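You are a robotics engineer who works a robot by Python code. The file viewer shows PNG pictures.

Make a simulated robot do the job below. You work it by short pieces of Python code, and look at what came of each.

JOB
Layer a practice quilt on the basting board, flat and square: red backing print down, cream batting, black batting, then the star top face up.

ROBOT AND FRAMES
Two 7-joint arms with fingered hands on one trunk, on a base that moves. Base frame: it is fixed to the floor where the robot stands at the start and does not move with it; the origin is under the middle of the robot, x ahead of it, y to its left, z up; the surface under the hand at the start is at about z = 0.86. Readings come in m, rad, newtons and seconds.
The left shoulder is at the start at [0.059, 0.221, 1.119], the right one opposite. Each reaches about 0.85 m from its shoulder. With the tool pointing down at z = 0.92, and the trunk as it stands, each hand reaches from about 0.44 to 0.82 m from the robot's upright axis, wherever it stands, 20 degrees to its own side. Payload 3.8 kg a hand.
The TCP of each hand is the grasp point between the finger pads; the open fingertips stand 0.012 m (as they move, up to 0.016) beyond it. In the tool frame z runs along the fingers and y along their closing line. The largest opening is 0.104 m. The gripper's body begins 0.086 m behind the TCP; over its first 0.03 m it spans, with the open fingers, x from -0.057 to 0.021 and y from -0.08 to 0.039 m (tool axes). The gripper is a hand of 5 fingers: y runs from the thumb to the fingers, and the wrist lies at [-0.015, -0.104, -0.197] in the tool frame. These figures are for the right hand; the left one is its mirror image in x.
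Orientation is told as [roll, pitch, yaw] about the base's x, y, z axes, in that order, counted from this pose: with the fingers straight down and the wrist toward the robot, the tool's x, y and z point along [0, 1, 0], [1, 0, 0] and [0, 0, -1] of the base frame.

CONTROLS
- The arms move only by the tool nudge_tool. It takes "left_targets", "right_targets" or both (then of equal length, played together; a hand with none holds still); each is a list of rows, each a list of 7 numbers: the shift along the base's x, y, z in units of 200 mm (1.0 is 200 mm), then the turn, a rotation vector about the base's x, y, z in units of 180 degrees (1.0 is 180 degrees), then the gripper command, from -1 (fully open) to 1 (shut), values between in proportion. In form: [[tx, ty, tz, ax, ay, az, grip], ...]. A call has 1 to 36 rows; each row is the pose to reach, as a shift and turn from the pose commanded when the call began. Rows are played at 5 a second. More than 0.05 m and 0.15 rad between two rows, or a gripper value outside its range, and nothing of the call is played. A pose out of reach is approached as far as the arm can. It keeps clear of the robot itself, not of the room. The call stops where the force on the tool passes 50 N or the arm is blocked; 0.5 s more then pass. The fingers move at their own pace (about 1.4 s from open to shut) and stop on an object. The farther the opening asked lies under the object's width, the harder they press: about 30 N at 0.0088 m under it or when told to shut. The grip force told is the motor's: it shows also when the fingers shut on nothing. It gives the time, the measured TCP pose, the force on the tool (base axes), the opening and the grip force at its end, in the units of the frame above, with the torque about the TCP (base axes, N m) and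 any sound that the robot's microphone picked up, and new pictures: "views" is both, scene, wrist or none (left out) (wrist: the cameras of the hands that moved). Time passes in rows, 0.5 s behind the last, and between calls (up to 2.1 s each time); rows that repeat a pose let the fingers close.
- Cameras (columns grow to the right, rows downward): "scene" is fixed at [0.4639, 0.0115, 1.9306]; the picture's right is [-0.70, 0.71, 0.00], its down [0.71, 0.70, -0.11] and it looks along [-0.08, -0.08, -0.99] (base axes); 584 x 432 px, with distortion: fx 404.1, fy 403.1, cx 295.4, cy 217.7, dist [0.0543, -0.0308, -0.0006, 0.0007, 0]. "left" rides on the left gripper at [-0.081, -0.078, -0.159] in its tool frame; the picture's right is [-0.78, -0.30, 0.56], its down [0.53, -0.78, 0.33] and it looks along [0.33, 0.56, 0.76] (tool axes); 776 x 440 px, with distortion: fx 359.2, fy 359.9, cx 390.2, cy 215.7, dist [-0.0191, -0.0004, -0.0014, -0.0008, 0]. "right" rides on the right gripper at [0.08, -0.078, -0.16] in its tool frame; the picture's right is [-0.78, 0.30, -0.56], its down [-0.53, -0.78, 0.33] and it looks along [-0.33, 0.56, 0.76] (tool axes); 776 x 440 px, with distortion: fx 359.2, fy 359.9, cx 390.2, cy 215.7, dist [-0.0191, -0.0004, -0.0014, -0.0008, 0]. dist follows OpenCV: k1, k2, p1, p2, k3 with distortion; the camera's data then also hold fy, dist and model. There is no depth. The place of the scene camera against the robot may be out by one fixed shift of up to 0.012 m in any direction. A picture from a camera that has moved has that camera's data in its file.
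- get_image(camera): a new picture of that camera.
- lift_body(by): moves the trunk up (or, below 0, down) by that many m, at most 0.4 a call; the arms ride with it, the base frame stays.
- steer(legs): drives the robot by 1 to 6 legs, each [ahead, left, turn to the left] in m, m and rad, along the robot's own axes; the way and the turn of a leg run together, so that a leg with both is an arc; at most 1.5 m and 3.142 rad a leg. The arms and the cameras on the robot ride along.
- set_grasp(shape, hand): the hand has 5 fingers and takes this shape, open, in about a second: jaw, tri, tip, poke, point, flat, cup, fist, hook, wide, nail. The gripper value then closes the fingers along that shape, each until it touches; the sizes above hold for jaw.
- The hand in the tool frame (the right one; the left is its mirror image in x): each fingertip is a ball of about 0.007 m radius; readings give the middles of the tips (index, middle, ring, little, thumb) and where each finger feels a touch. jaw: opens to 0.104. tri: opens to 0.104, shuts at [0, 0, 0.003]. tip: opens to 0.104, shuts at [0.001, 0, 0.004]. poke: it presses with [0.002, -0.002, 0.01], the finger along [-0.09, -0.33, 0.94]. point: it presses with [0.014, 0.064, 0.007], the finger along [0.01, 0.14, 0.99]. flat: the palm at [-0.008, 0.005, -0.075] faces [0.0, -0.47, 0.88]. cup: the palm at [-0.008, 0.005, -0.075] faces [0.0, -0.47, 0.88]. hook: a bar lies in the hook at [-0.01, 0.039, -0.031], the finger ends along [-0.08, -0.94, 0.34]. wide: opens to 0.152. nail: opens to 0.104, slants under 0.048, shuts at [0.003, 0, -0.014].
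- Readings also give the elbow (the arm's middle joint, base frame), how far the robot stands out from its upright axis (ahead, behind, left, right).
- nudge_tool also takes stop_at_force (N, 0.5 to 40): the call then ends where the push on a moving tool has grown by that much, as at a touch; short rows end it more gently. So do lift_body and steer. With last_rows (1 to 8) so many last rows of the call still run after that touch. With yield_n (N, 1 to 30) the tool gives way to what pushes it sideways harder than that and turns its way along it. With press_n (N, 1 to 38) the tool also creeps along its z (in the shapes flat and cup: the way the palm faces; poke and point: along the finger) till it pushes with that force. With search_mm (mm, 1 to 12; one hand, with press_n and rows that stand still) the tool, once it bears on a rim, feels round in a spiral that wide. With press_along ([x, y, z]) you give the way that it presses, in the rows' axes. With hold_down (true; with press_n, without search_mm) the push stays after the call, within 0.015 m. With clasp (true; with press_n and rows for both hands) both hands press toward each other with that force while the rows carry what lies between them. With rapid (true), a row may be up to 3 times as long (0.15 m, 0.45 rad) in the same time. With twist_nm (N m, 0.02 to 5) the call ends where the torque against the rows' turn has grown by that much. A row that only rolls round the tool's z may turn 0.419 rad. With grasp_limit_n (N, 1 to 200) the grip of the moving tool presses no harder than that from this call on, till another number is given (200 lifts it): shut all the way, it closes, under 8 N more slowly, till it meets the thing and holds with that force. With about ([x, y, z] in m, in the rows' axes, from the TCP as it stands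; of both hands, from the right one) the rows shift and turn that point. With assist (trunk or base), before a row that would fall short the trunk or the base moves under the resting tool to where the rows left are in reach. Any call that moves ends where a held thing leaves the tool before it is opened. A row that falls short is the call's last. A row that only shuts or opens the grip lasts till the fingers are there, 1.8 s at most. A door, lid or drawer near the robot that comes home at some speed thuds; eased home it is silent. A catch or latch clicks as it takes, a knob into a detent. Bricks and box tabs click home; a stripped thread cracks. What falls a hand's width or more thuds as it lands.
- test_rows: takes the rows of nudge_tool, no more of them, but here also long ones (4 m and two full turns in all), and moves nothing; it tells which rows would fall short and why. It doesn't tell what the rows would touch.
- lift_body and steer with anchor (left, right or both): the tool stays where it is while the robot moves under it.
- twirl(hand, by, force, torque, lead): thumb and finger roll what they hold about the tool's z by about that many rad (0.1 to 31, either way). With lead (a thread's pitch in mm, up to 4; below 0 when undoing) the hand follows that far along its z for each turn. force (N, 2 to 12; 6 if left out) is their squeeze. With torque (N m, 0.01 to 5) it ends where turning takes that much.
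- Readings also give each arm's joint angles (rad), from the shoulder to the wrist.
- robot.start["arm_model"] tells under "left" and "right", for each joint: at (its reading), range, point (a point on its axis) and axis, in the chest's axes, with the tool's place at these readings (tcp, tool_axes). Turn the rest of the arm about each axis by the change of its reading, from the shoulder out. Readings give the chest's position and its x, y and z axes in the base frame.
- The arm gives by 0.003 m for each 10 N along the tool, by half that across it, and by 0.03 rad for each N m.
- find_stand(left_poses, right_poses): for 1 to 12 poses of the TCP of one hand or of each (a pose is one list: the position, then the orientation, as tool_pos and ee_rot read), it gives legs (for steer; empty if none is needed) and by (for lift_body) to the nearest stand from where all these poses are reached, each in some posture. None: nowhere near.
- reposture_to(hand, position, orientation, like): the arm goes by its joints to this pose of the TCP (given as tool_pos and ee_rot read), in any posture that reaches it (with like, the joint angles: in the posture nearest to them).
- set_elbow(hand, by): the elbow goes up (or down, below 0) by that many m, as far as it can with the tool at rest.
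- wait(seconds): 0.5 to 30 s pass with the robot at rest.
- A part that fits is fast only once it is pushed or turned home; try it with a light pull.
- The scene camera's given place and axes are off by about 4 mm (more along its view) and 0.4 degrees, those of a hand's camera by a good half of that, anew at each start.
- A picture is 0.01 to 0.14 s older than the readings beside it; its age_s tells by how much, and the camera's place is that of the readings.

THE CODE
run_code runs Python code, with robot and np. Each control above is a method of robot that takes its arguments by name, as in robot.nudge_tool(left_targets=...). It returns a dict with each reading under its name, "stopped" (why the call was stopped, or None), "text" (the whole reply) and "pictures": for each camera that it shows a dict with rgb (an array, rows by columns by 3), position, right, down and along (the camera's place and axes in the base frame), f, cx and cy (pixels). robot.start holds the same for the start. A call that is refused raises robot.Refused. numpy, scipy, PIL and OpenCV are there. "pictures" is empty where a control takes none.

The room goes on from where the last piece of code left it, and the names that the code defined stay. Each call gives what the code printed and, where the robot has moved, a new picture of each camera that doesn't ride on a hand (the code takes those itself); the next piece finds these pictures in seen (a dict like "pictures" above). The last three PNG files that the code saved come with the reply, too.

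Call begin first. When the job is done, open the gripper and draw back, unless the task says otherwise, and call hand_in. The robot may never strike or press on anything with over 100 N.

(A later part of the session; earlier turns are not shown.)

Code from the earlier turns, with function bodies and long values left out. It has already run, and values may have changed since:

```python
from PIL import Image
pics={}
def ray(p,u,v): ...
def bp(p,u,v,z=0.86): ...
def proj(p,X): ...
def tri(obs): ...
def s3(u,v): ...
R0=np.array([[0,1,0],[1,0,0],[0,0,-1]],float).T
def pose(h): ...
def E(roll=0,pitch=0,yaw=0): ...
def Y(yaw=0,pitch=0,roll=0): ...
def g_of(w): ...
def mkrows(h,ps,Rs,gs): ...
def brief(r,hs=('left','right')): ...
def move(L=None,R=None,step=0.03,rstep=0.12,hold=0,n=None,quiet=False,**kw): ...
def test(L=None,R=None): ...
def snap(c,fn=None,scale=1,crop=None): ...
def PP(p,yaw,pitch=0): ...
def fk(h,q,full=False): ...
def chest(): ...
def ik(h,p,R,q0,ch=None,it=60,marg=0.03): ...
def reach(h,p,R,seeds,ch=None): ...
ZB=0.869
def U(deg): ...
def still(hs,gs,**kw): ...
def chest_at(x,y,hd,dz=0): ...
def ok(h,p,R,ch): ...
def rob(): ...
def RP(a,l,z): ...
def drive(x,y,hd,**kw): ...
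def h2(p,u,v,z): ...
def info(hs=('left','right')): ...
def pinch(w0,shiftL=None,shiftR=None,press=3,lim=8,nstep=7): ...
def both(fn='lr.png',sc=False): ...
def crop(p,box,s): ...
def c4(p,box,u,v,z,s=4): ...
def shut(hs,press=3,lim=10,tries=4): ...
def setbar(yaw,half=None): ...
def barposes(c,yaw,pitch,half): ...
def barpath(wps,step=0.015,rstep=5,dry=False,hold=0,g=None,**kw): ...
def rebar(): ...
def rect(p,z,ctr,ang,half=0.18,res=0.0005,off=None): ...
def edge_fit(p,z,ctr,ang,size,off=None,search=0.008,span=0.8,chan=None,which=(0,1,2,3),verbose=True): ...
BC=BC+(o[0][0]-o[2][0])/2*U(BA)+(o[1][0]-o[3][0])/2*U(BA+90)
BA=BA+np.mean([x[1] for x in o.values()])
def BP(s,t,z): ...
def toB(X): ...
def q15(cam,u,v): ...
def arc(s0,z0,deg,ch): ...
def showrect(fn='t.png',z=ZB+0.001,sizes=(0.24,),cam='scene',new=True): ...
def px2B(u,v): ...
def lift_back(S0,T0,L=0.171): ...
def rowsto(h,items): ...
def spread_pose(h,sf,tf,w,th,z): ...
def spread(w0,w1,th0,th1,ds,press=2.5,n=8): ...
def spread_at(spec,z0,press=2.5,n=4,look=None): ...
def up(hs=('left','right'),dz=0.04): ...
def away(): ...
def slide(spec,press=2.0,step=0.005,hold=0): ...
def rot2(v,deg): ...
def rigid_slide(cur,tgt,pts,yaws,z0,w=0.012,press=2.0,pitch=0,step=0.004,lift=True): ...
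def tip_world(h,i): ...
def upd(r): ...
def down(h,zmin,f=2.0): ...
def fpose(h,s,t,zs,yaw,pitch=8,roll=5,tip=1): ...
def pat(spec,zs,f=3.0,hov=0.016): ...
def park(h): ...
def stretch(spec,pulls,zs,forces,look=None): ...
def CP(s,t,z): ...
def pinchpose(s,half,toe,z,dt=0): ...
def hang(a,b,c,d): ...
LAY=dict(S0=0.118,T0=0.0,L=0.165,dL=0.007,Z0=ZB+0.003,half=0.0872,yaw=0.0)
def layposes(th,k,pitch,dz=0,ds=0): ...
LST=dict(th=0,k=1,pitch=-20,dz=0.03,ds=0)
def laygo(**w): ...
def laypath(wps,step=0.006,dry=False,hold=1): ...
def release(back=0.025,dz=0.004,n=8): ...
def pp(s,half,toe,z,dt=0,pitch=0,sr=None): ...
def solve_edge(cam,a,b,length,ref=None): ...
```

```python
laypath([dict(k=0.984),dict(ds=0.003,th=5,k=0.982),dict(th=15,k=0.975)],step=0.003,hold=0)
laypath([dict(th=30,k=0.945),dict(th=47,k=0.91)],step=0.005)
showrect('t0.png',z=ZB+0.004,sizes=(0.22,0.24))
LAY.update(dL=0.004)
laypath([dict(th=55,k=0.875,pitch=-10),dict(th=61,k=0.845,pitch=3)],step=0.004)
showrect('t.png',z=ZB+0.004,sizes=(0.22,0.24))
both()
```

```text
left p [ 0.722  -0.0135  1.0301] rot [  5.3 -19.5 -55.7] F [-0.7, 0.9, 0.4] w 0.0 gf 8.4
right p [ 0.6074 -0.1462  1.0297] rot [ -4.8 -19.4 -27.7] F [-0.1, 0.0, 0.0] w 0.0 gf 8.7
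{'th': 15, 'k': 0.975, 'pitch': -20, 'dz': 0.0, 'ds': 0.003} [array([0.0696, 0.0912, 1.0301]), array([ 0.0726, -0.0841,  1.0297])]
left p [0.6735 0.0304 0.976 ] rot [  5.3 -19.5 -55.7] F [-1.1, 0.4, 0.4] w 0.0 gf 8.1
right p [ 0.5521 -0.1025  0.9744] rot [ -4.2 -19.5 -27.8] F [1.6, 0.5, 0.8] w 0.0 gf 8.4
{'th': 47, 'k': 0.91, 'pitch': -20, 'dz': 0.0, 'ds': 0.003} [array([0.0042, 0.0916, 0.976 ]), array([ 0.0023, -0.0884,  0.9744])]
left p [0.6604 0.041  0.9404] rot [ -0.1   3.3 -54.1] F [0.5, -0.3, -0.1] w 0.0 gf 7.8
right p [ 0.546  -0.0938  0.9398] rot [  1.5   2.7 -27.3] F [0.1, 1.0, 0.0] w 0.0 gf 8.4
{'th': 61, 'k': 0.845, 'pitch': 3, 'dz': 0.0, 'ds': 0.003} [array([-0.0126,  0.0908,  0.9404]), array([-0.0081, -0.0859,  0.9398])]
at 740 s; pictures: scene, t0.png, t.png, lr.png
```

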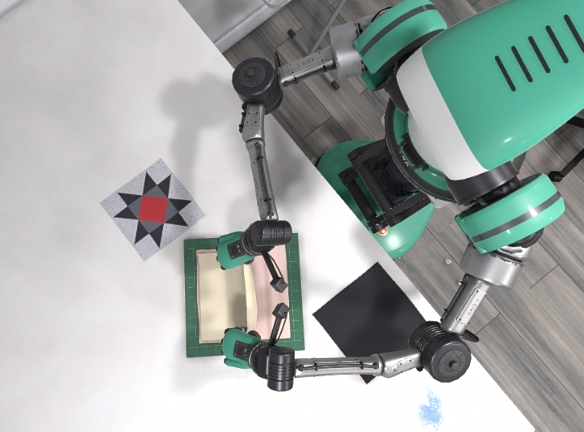

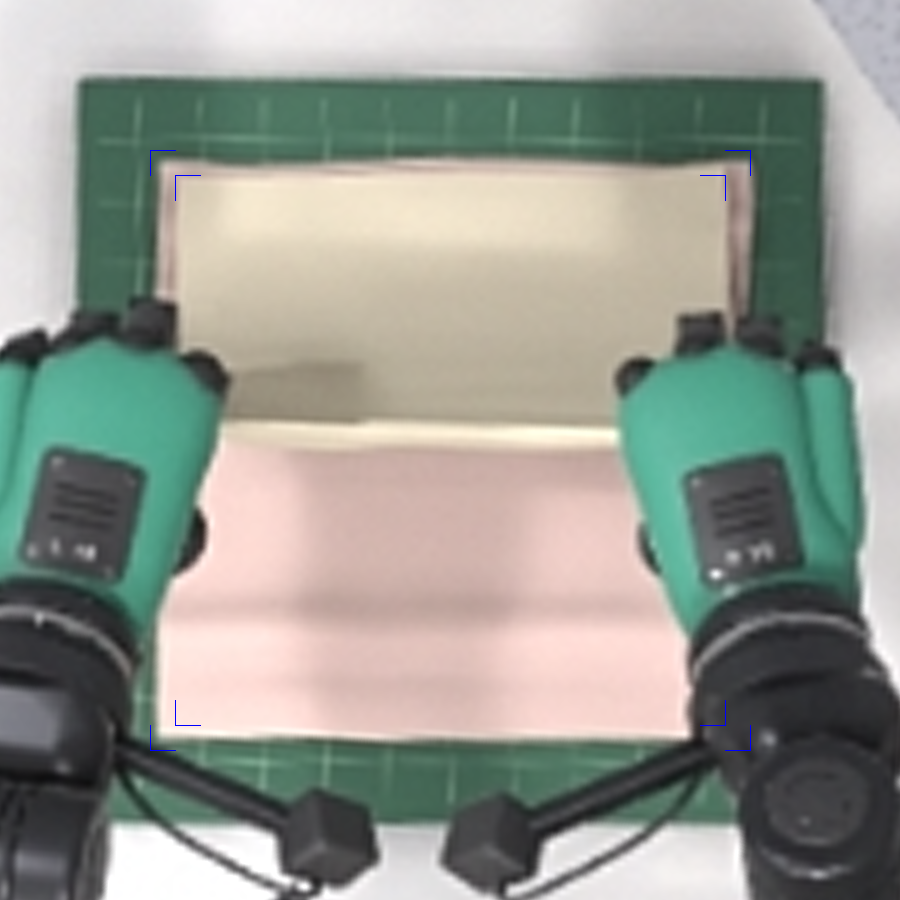

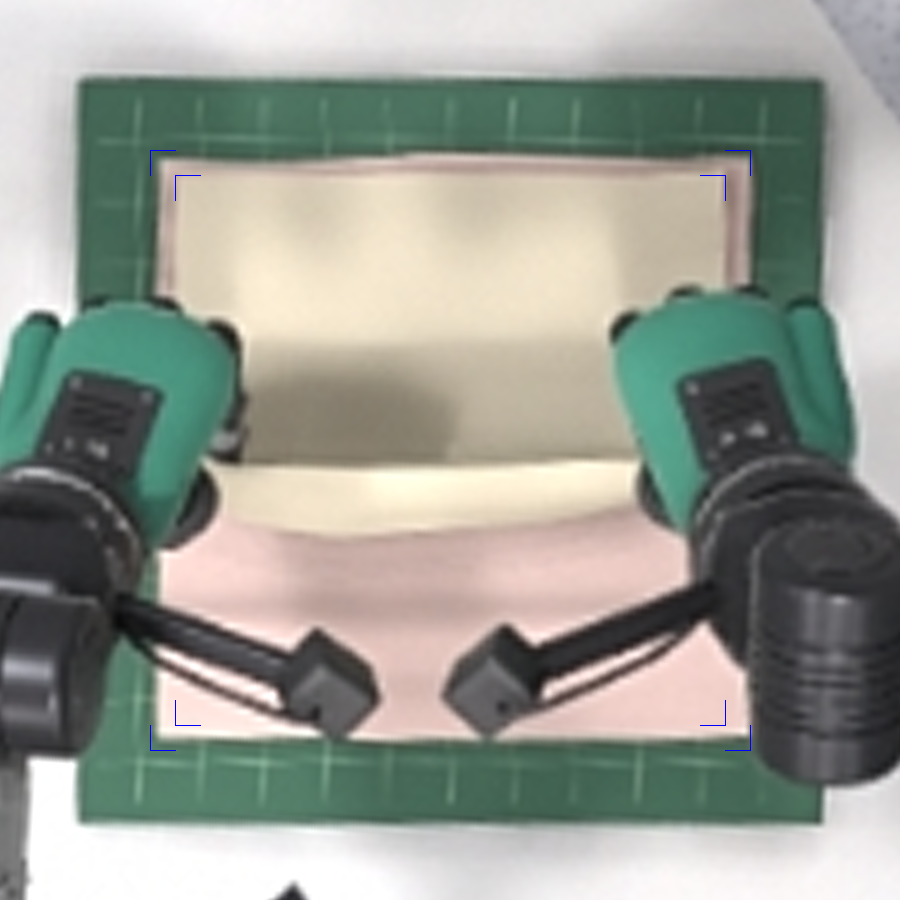

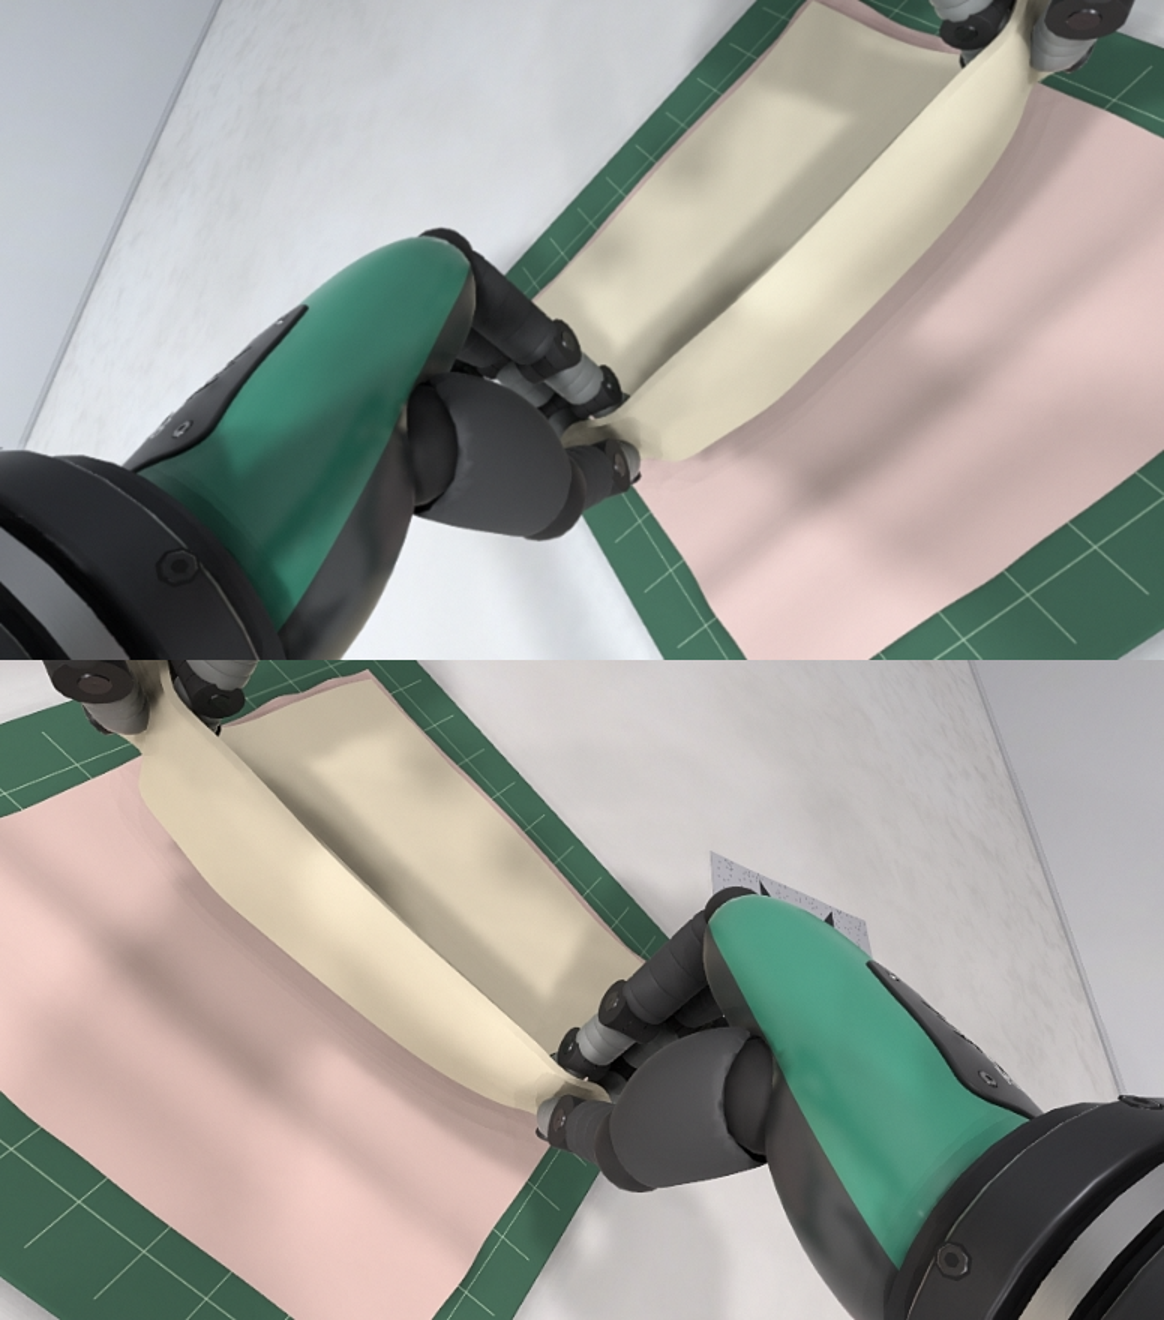

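```python
still(('left','right'),[-1.0]*3)
both('lr0.png')
up(dz=0.02)
park('left');park('right')
showrect('t.png',z=ZB+0.004,sizes=(0.22,0.24))
both()
```

```text
left p [0.6605 0.0409 0.9405] rot [ -0.1   3.3 -54.1] F [-0.3, -0.3, 0.2] w 0.102 gf 0.0
right p [ 0.546  -0.094   0.9397] rot [  1.5   2.7 -27.3] F [-0.8, -0.1, -0.8] w 0.0969 gf 0.1
   tips [-0.0063, 0.0593, 0.003] [-0.0002, -0.0584, 0.0026] touch None meanF [-0.02, -0.06, -0.13]
   tips [0.0076, 0.0586, 0.0035] [0.0006, -0.0594, 0.0021] touch None meanF [0.04, -0.02, 0.06]
at 754 s; pictures: scene, lr0.png, t.png, lr.png
```

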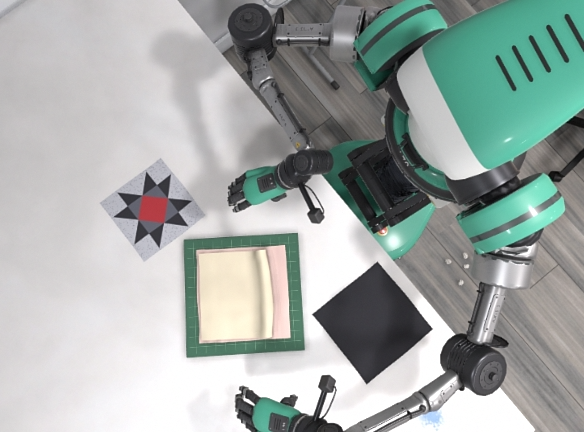

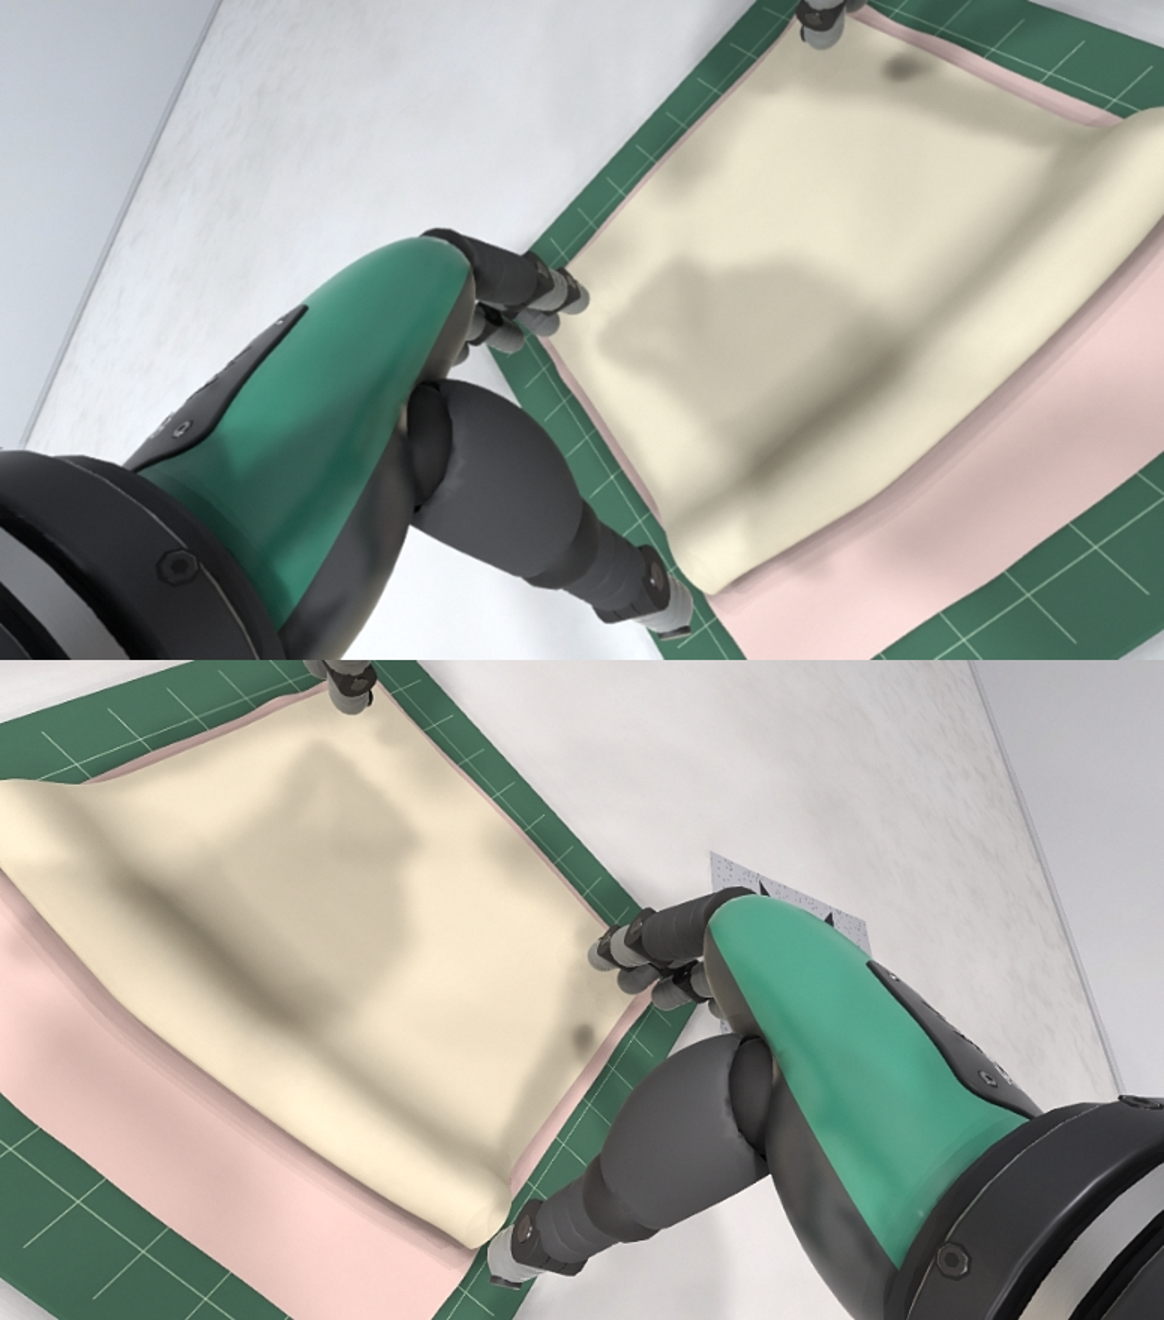

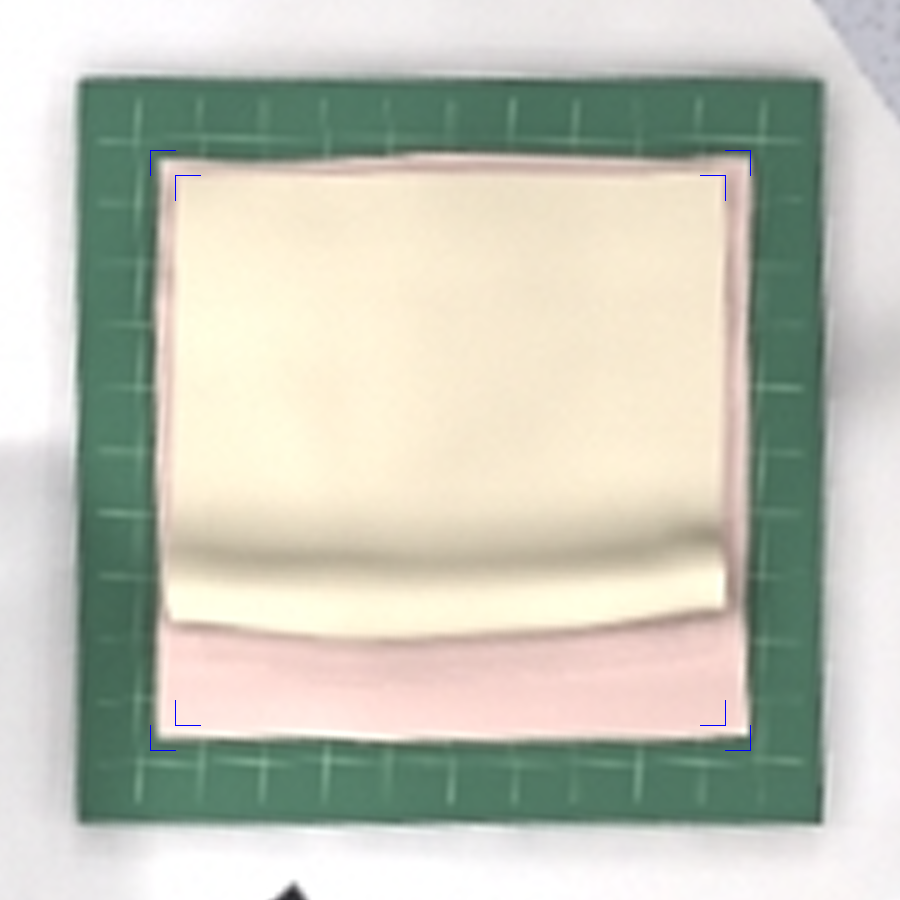

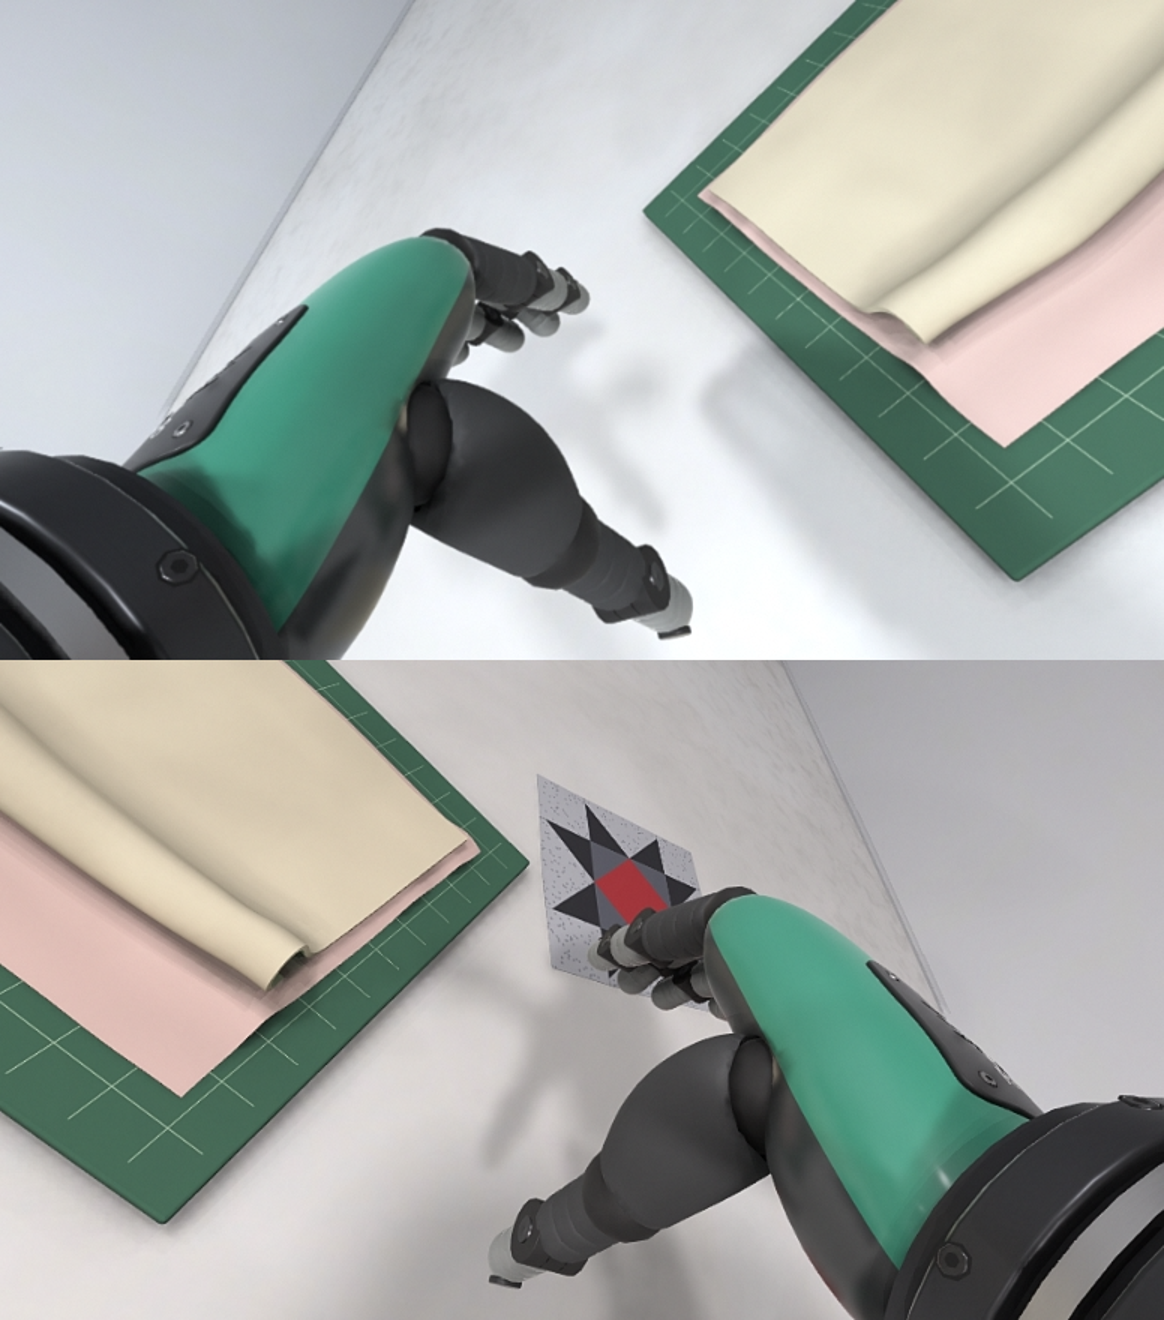

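```python
def onT(cam,u,v,t):
    p,u,v=q15(cam,u,v); r=ray(p,u,v); o=np.array(p['position']); n=U(BA+90)
    k=(t-(o-BC)@n)/(r@n); return toB(o+k*r)
print('L',[onT('left',u,v,0.111) for u,v in [(927,343),(905,322),(885,313),(868,312),(840,294),(790,255)]])
print('R',[onT('right',u,v,-0.110) for u,v in [(270,990),(283,963),(302,948),(315,953),(345,935),(400,897)]])
Image.fromarray(np.concatenate([pics['left']['rgb'][170:270,540:680],pics['right']['rgb'][150:250,120:260]],1)).resize((1400,500),Image.BICUBIC).save('t.png')
def tpose(h,s,t,z,toe,pitch,roll,w=0.06):
    """thumb-tip centre at (s,t,z); roll>0 points the fingers inward"""
    sg=1 if h=='left' else -1
    R=Y(BA-sg*toe)*Y(0,pitch)*Y(0,0,-sg*roll)
    off=R.as_matrix()@R0@np.array([0,-(w/2+0.008),0.003])
    return (BP(s,t,z)-off,R)
for toe,pitch,roll in[(15,-25,35),(25,-25,35),(30,-30,30),(10,-25,45)]:
    L=tpose('left',-0.05,0.105,0.882,toe,pitch,roll);R=tpose('right',-0.05,-0.105,0.882,toe,pitch,roll)
    zl=L[1].as_matrix()@R0@[0,0,1]; print(toe,pitch,roll,'dir',zl@U(BA),zl@U(BA+90),zl[2])
    o,hd=rob(); ch=chest_at(o[0],o[1],hd,0.014)
    print(ok('left',*L,ch),ok('right',*R,ch))
test(L,R);
```

```text
L [array([-0.0777,  0.111 ,  0.8972]), array([-0.0678,  0.111 ,  0.9031]), array([-0.0546,  0.111 ,  0.8942]), array([-0.0382,  0.111 ,  0.874 ]), array([-0.0159,  0.111 ,  0.8662]), array([0.0255, 0.111 , 0.865 ])]
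R [array([-0.0611, -0.11  ,  0.8871]), array([-0.0606, -0.11  ,  0.912 ]), array([-0.0507, -0.11  ,  0.9133]), array([-0.0356, -0.11  ,  0.8912]), array([-0.0117, -0.11  ,  0.8824]), array([ 0.0388, -0.11  ,  0.873 ])]
15 -25 35 dir 0.1859400165709591 -0.643632499479556 -0.7424038765061041
(np.float64(5.307974026364434e-05), array([ 1.0932,  0.6269, -0.6925,  0.9609,  2.08  , -1.1909, -0.8   ])) (np.float64(1.8693127819516428e-05), array([ 0.7204,  0.6292, -0.9566,  2.111 , -0.1139, -1.01  ,  1.5704]))
25 -25 35 dir 0.0713495592924625 -0.6661424206109988 -0.7424038765061043
(np.float64(6.834229580737663e-05), array([ 1.2427,  0.4934, -0.7332,  0.6533,  2.0843, -1.4291, -0.9685])) (np.float64(8.439591259820471e-05), array([ 0.7156,  0.6725, -0.8998,  2.0755,  0.0904, -0.8085,  1.3868]))
30 -30 30 dir 0.125 -0.649519052838329 -0.75
(np.float64(0.00022862592063370324), array([ 1.2145,  0.5108, -0.7134,  0.6967,  2.1189, -1.4326, -1.08  ])) (np.float64(6.682904158647525e-05), array([ 0.7077,  0.6712, -0.9067,  2.0837,  0.0376, -0.777 ,  1.3042]))
10 -25 45 dir 0.17150844081345618 -0.7482566085963441 -0.6408563820557885
(np.float64(0.00021151832971790646), array([ 1.1104,  0.5679, -0.6621,  0.8091,  2.1492, -1.2679, -0.7899])) (np.float64(1.6349496665374436e-06), array([ 0.5613,  0.6124, -0.8467,  2.1106, -0.2244, -0.8605,  1.6674]))
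every row is in reach
left fingertips at the last pose, as now bent (base frame): [[0.692, 0.007, 0.927], [0.704, 0.01, 0.915], [0.718, 0.015, 0.908], [0.734, 0.033, 0.907], [0.63, 0.093, 0.874]]
right fingertips at the last pose, as now bent (base frame): [[0.58, -0.121, 0.928], [0.578, -0.134, 0.916], [0.573, -0.149, 0.908], [0.558, -0.168, 0.909], [0.487, -0.07, 0.874]]
at 756 s; pictures: scene, t.png
```

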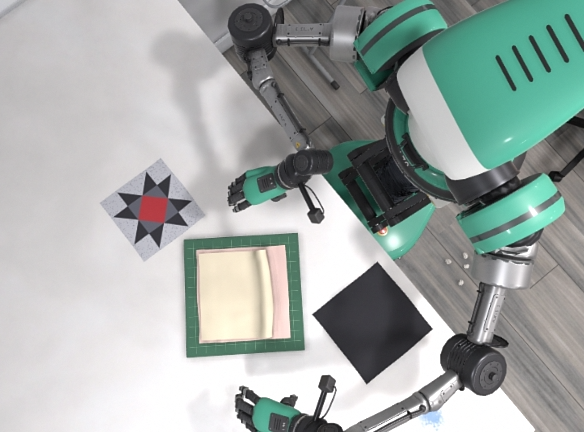

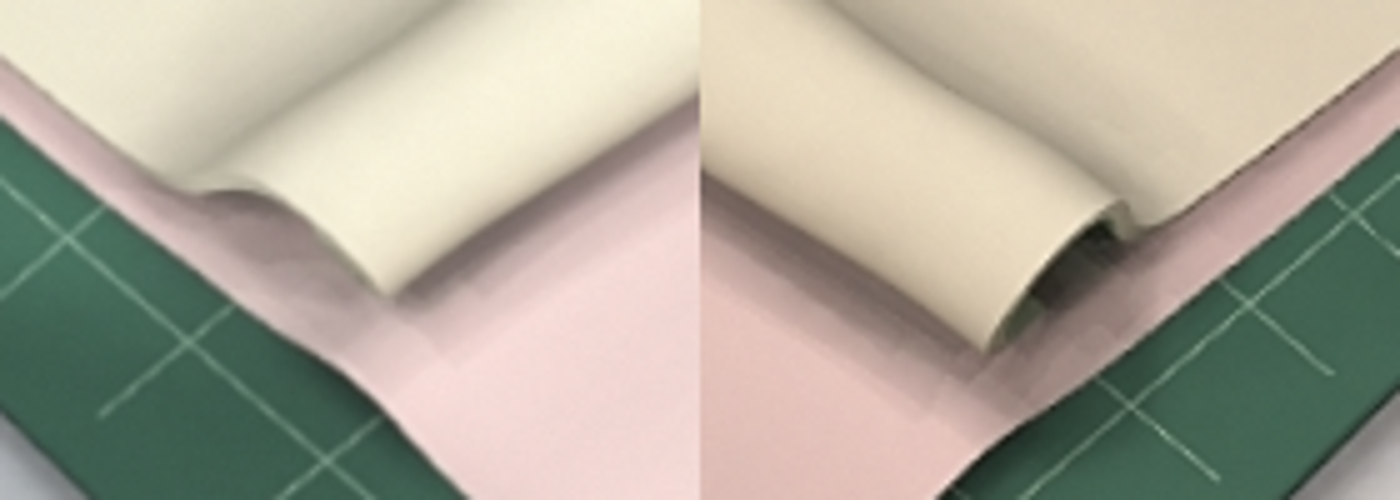

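```python
TP=dict(toe=15,pitch=-25,roll=40)
def tp2(s,t,z,sr=None): return dict(L=tpose('left',s,t,z,**TP),R=tpose('right',s if sr is None else sr,-t,z,**TP))
P=tp2(-0.052,0.16,0.94,-0.048)
move(L=P['L']+(g_of(0.06),),R=P['R']+(g_of(0.06),),hold=1,rstep=0.08)
info()
move(**tp2(-0.052,0.135,0.888,-0.048),step=0.008,stop_at_force=4)
print([toB(tip_world(h,4)) for h in('left','right')],[toB(tip_world(h,3)) for h in('left','right')])
showrect('t.png',z=0.888,sizes=(0.22,))
both()
```

```text
!! left hand out of reach, approached as far as the arm can: row 10 (row 10: the arm is stretched; short by 0.004 m and 0.035 rad)
left p [0.6967 0.0986 0.9607] rot [-38.  -23.9 -56.9] F [-1.1, -0.1, 0.4] w 0.0593 gf 0.0
right p [ 0.4974 -0.1389  0.9588] rot [ 39.8 -25.  -26.9] F [0.9, -0.3, 0.7] w 0.0601 gf 0.1
left w 0.0593 gf 0.0 idx [-0.0054, 0.0367, 0.0044] mid [0.0106, 0.0371, 0.0036] th [-0.0001, -0.0365, 0.0028] elb [0.3977, 0.2705, 1.0954]
right w 0.0601 gf 0.1 idx [0.0059, 0.0373, 0.0047] mid [-0.0104, 0.0363, 0.0036] th [0.0001, -0.0382, 0.003] elb [0.0873, -0.4461, 1.0448]
left p [0.6801 0.0707 0.9047] rot [-40.2 -24.9 -56.6] F [0.2, -0.2, -0.4] w 0.0593 gf 0.1
right p [ 0.5138 -0.1209  0.9074] rot [ 40.2 -25.2 -27.1] F [-1.2, 0.4, 0.3] w 0.0601 gf 0.1
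[array([-0.0494,  0.1325,  0.8875]), array([-0.0471, -0.1342,  0.8891])] [array([0.0313, 0.1537, 0.9023]), array([ 0.0386, -0.1549,  0.9076])]
at 763 s; pictures: scene, t.png, lr.png
```

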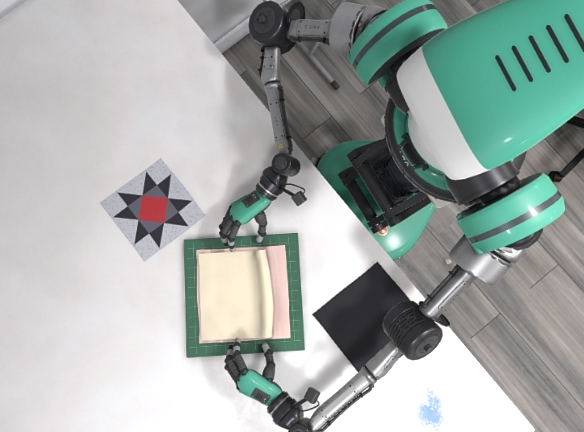

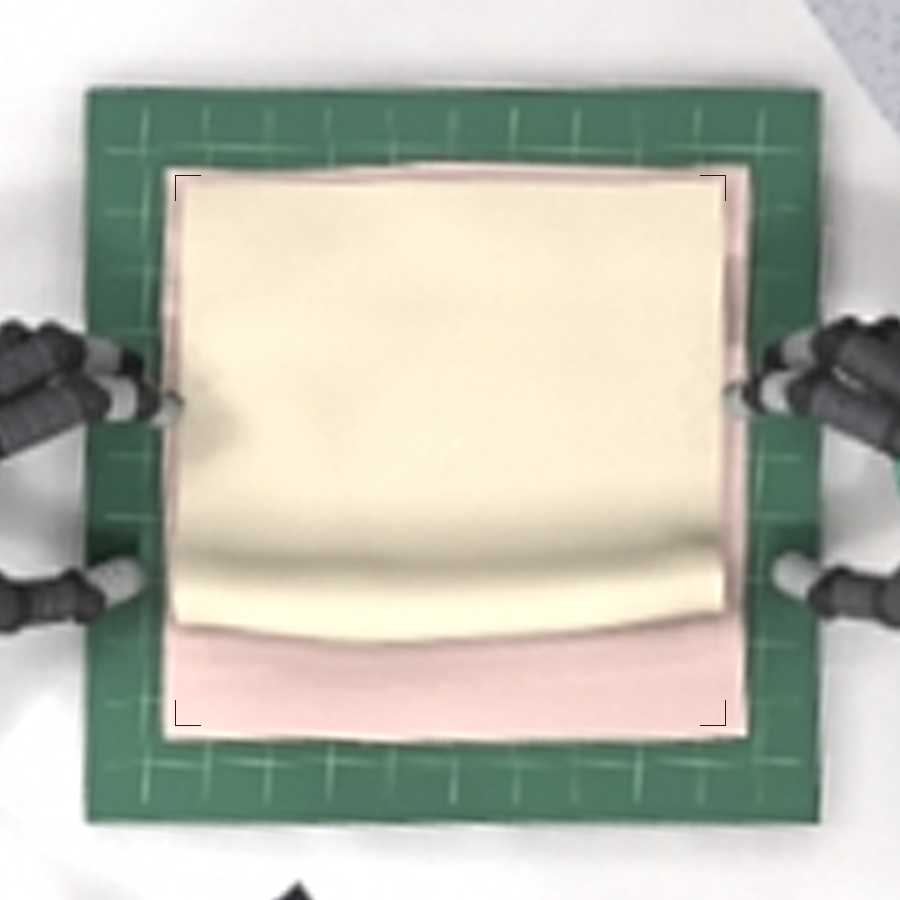

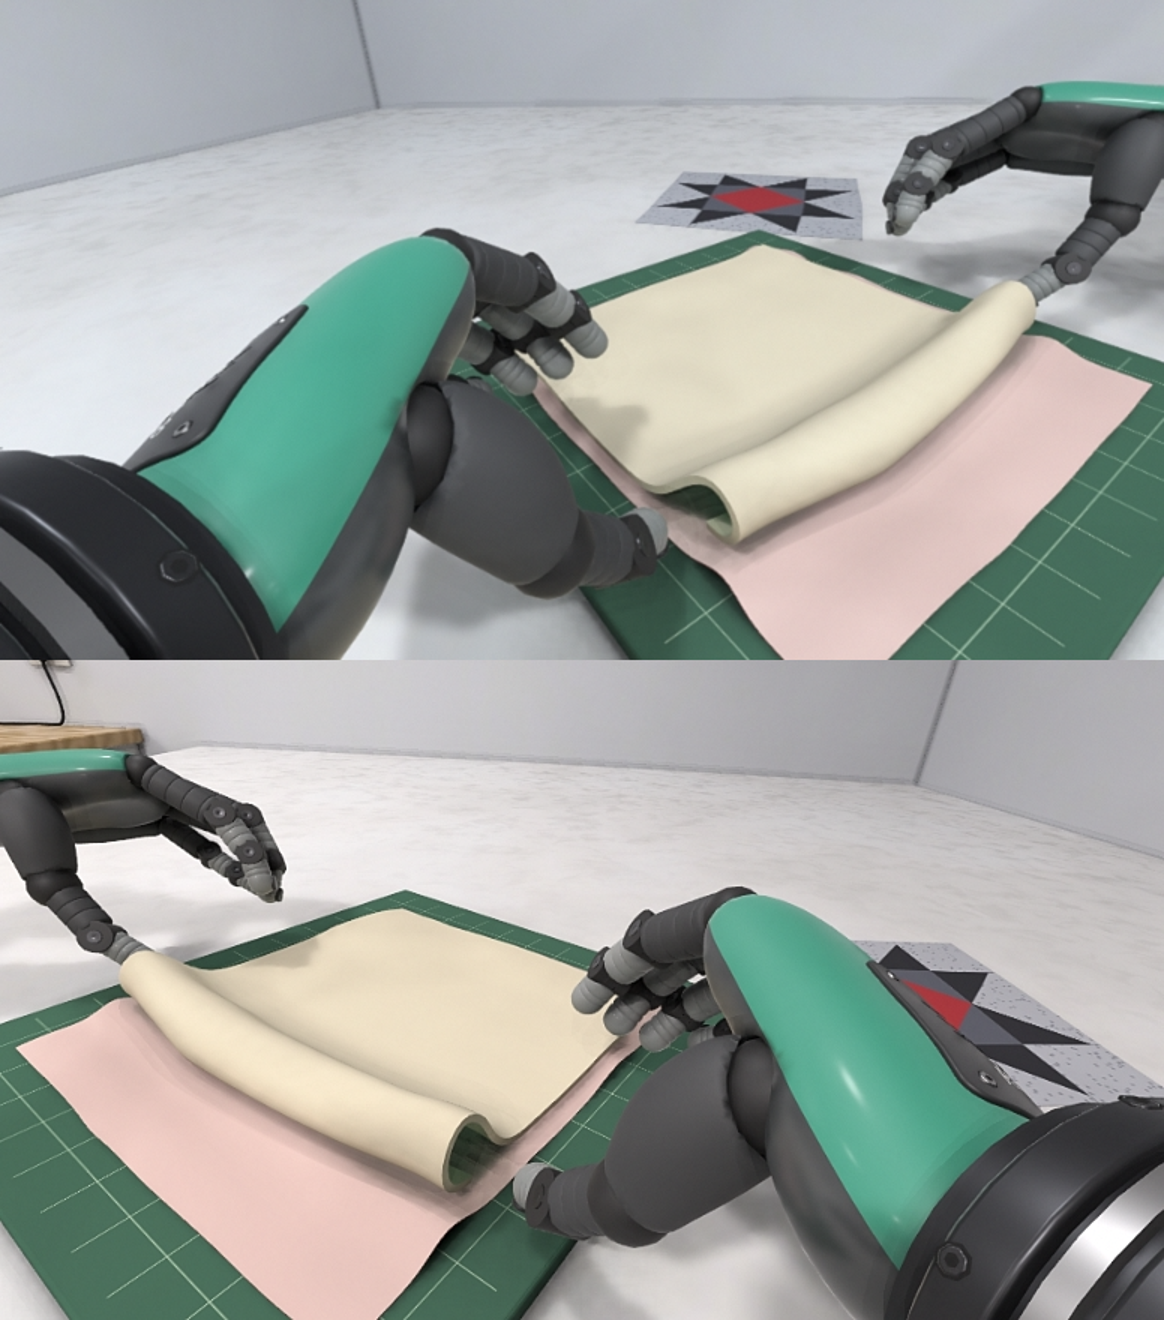

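```python
print('L',[onT('left',u,v,0.112) for u,v in [(707,522),(735,540),(735,510),(700,478),(660,488),(620,465)]])
print('R',[onT('right',u,v,-0.110) for u,v in [(465,1187),(447,1185),(447,1150),(470,1116),(495,1142),(540,1118)]])
move(L=tpose('left',-0.055,0.094,0.886,**TP),R=tpose('right',-0.048,-0.092,0.885,**TP),step=0.004,hold=1,stop_at_force=3)
print([toB(tip_world(h,4)) for h in('left','right')])
showrect('t.png',z=0.888,sizes=(0.22,))
both()
```

```text
L [array([-0.0618,  0.112 ,  0.8853]), array([-0.0738,  0.112 ,  0.8887]), array([-0.0725,  0.112 ,  0.9006]), array([-0.0573,  0.112 ,  0.9013]), array([-0.0378,  0.112 ,  0.8802]), array([-0.0123,  0.112 ,  0.8715])]
R [array([-0.0546, -0.11  ,  0.8798]), array([-0.0623, -0.11  ,  0.8881]), array([-0.0608, -0.11  ,  0.9026]), array([-0.0501, -0.11  ,  0.9085]), array([-0.0388, -0.11  ,  0.8877]), array([-0.0118, -0.11  ,  0.8785])]
left p [0.6522 0.0454 0.9046] rot [-40.  -24.9 -56.6] F [0.2, -0.5, -0.6] w 0.0593 gf 0.1
right p [ 0.5399 -0.0879  0.9024] rot [ 40.2 -24.9 -26.6] F [-0.6, -0.2, 0.1] w 0.0601 gf 0.0
[array([-0.0533,  0.095 ,  0.8874]), array([-0.0496, -0.0925,  0.8843])]
at 766 s; pictures: scene, t.png, lr.png
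```

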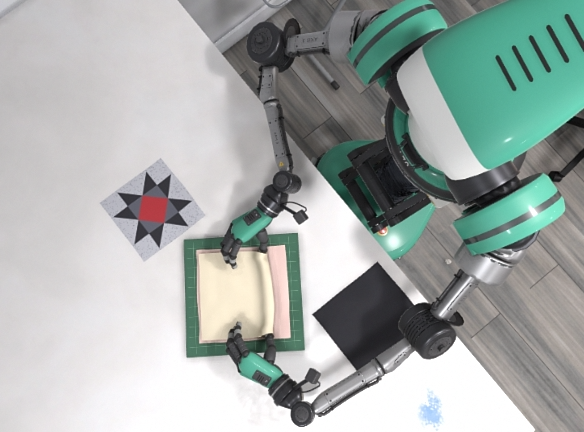

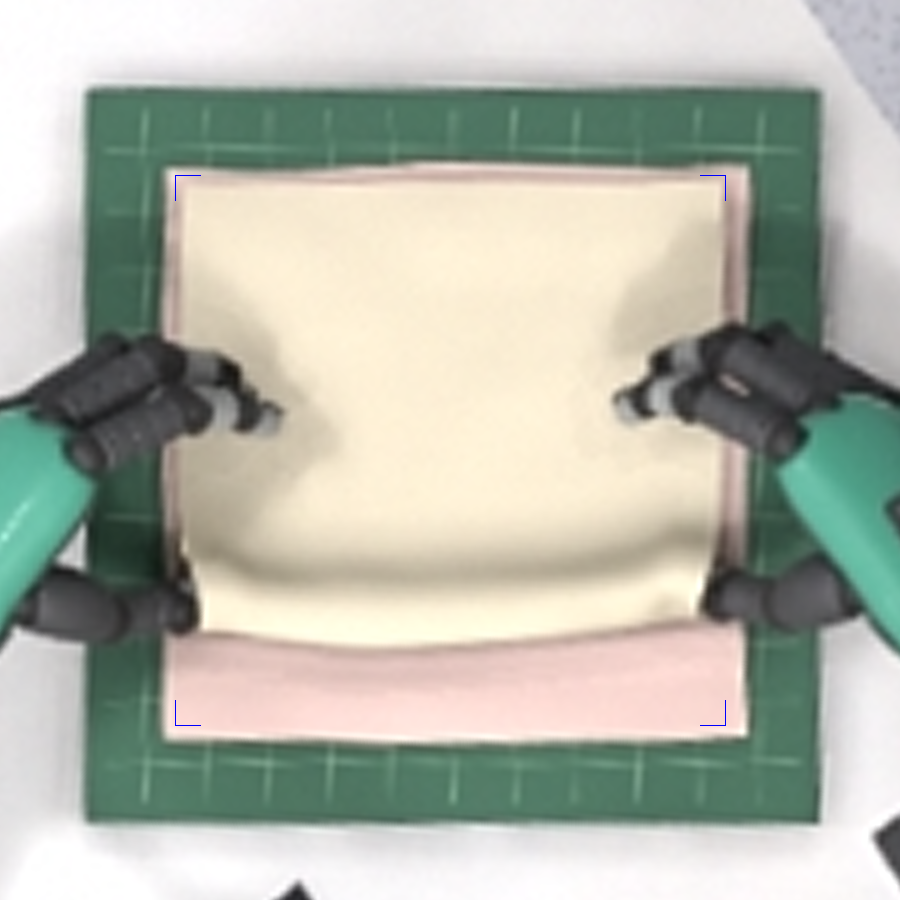

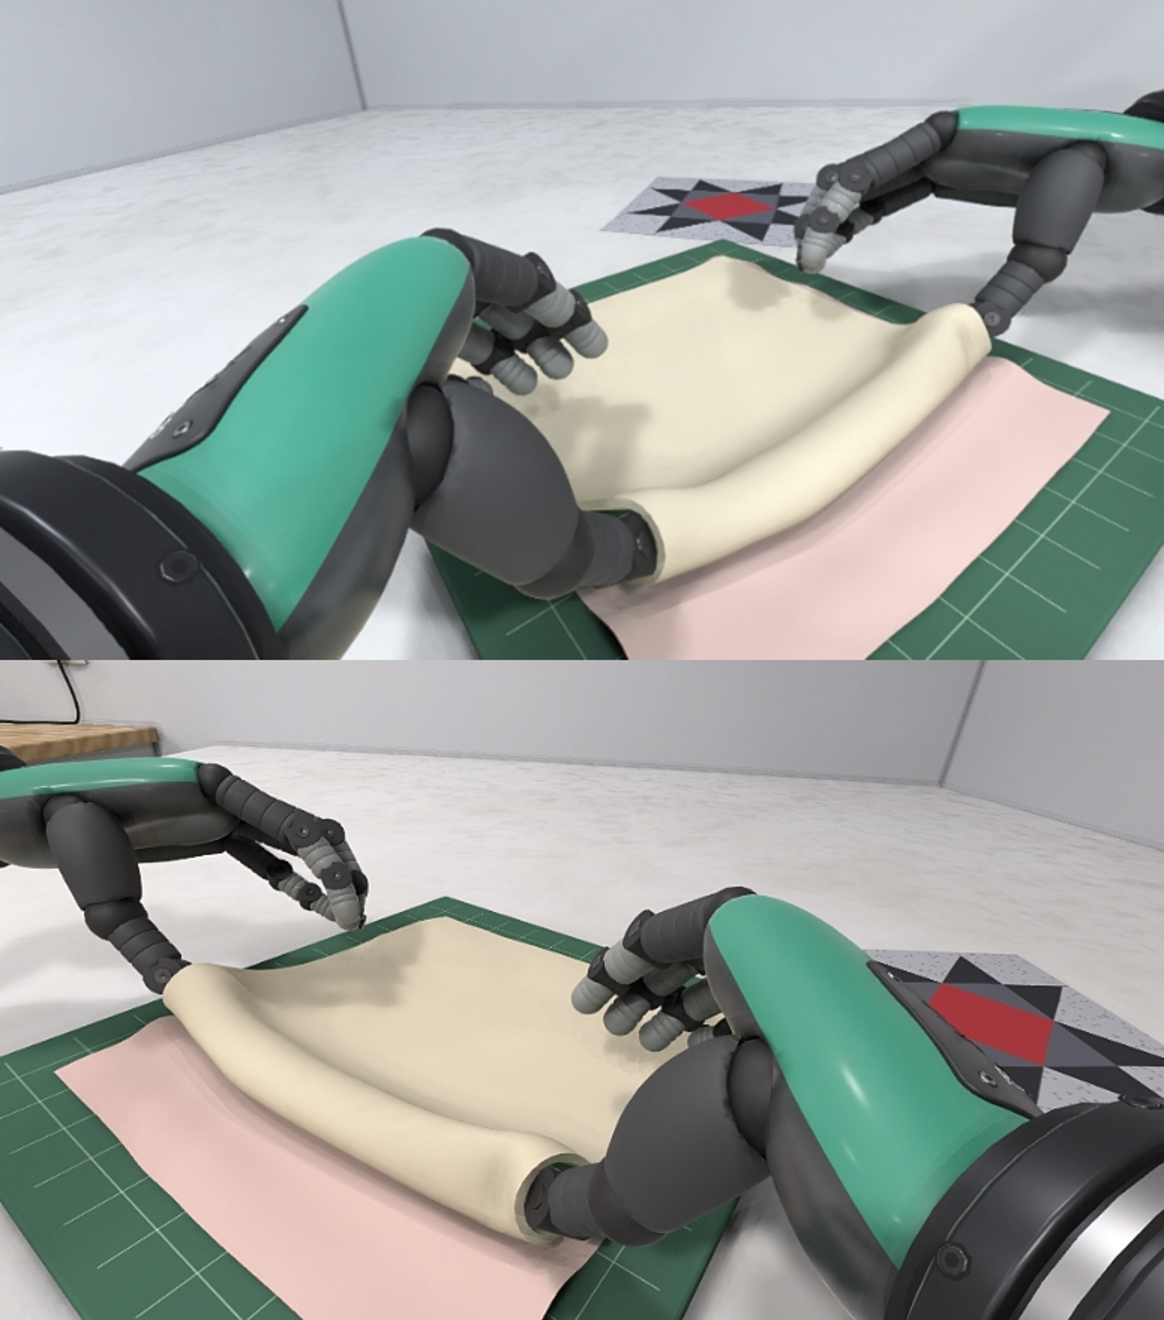

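```python
move(L=tpose('left',-0.048,0.096,0.905,**TP),R=tpose('right',-0.044,-0.095,0.905,**TP),step=0.003,hold=4)
showrect('t.png',z=ZB+0.004,sizes=(0.22,))
both()
```

```text
left p [0.657  0.0422 0.9233] rot [-39.6 -25.2 -57.1] F [0.3, 0.5, -0.6] w 0.0593 gf 0.1
right p [ 0.5432 -0.0931  0.9236] rot [ 39.6 -24.9 -26.9] F [0.2, 0.6, -0.5] w 0.0601 gf 0.0
at 768 s; pictures: scene, t.png, lr.png
```

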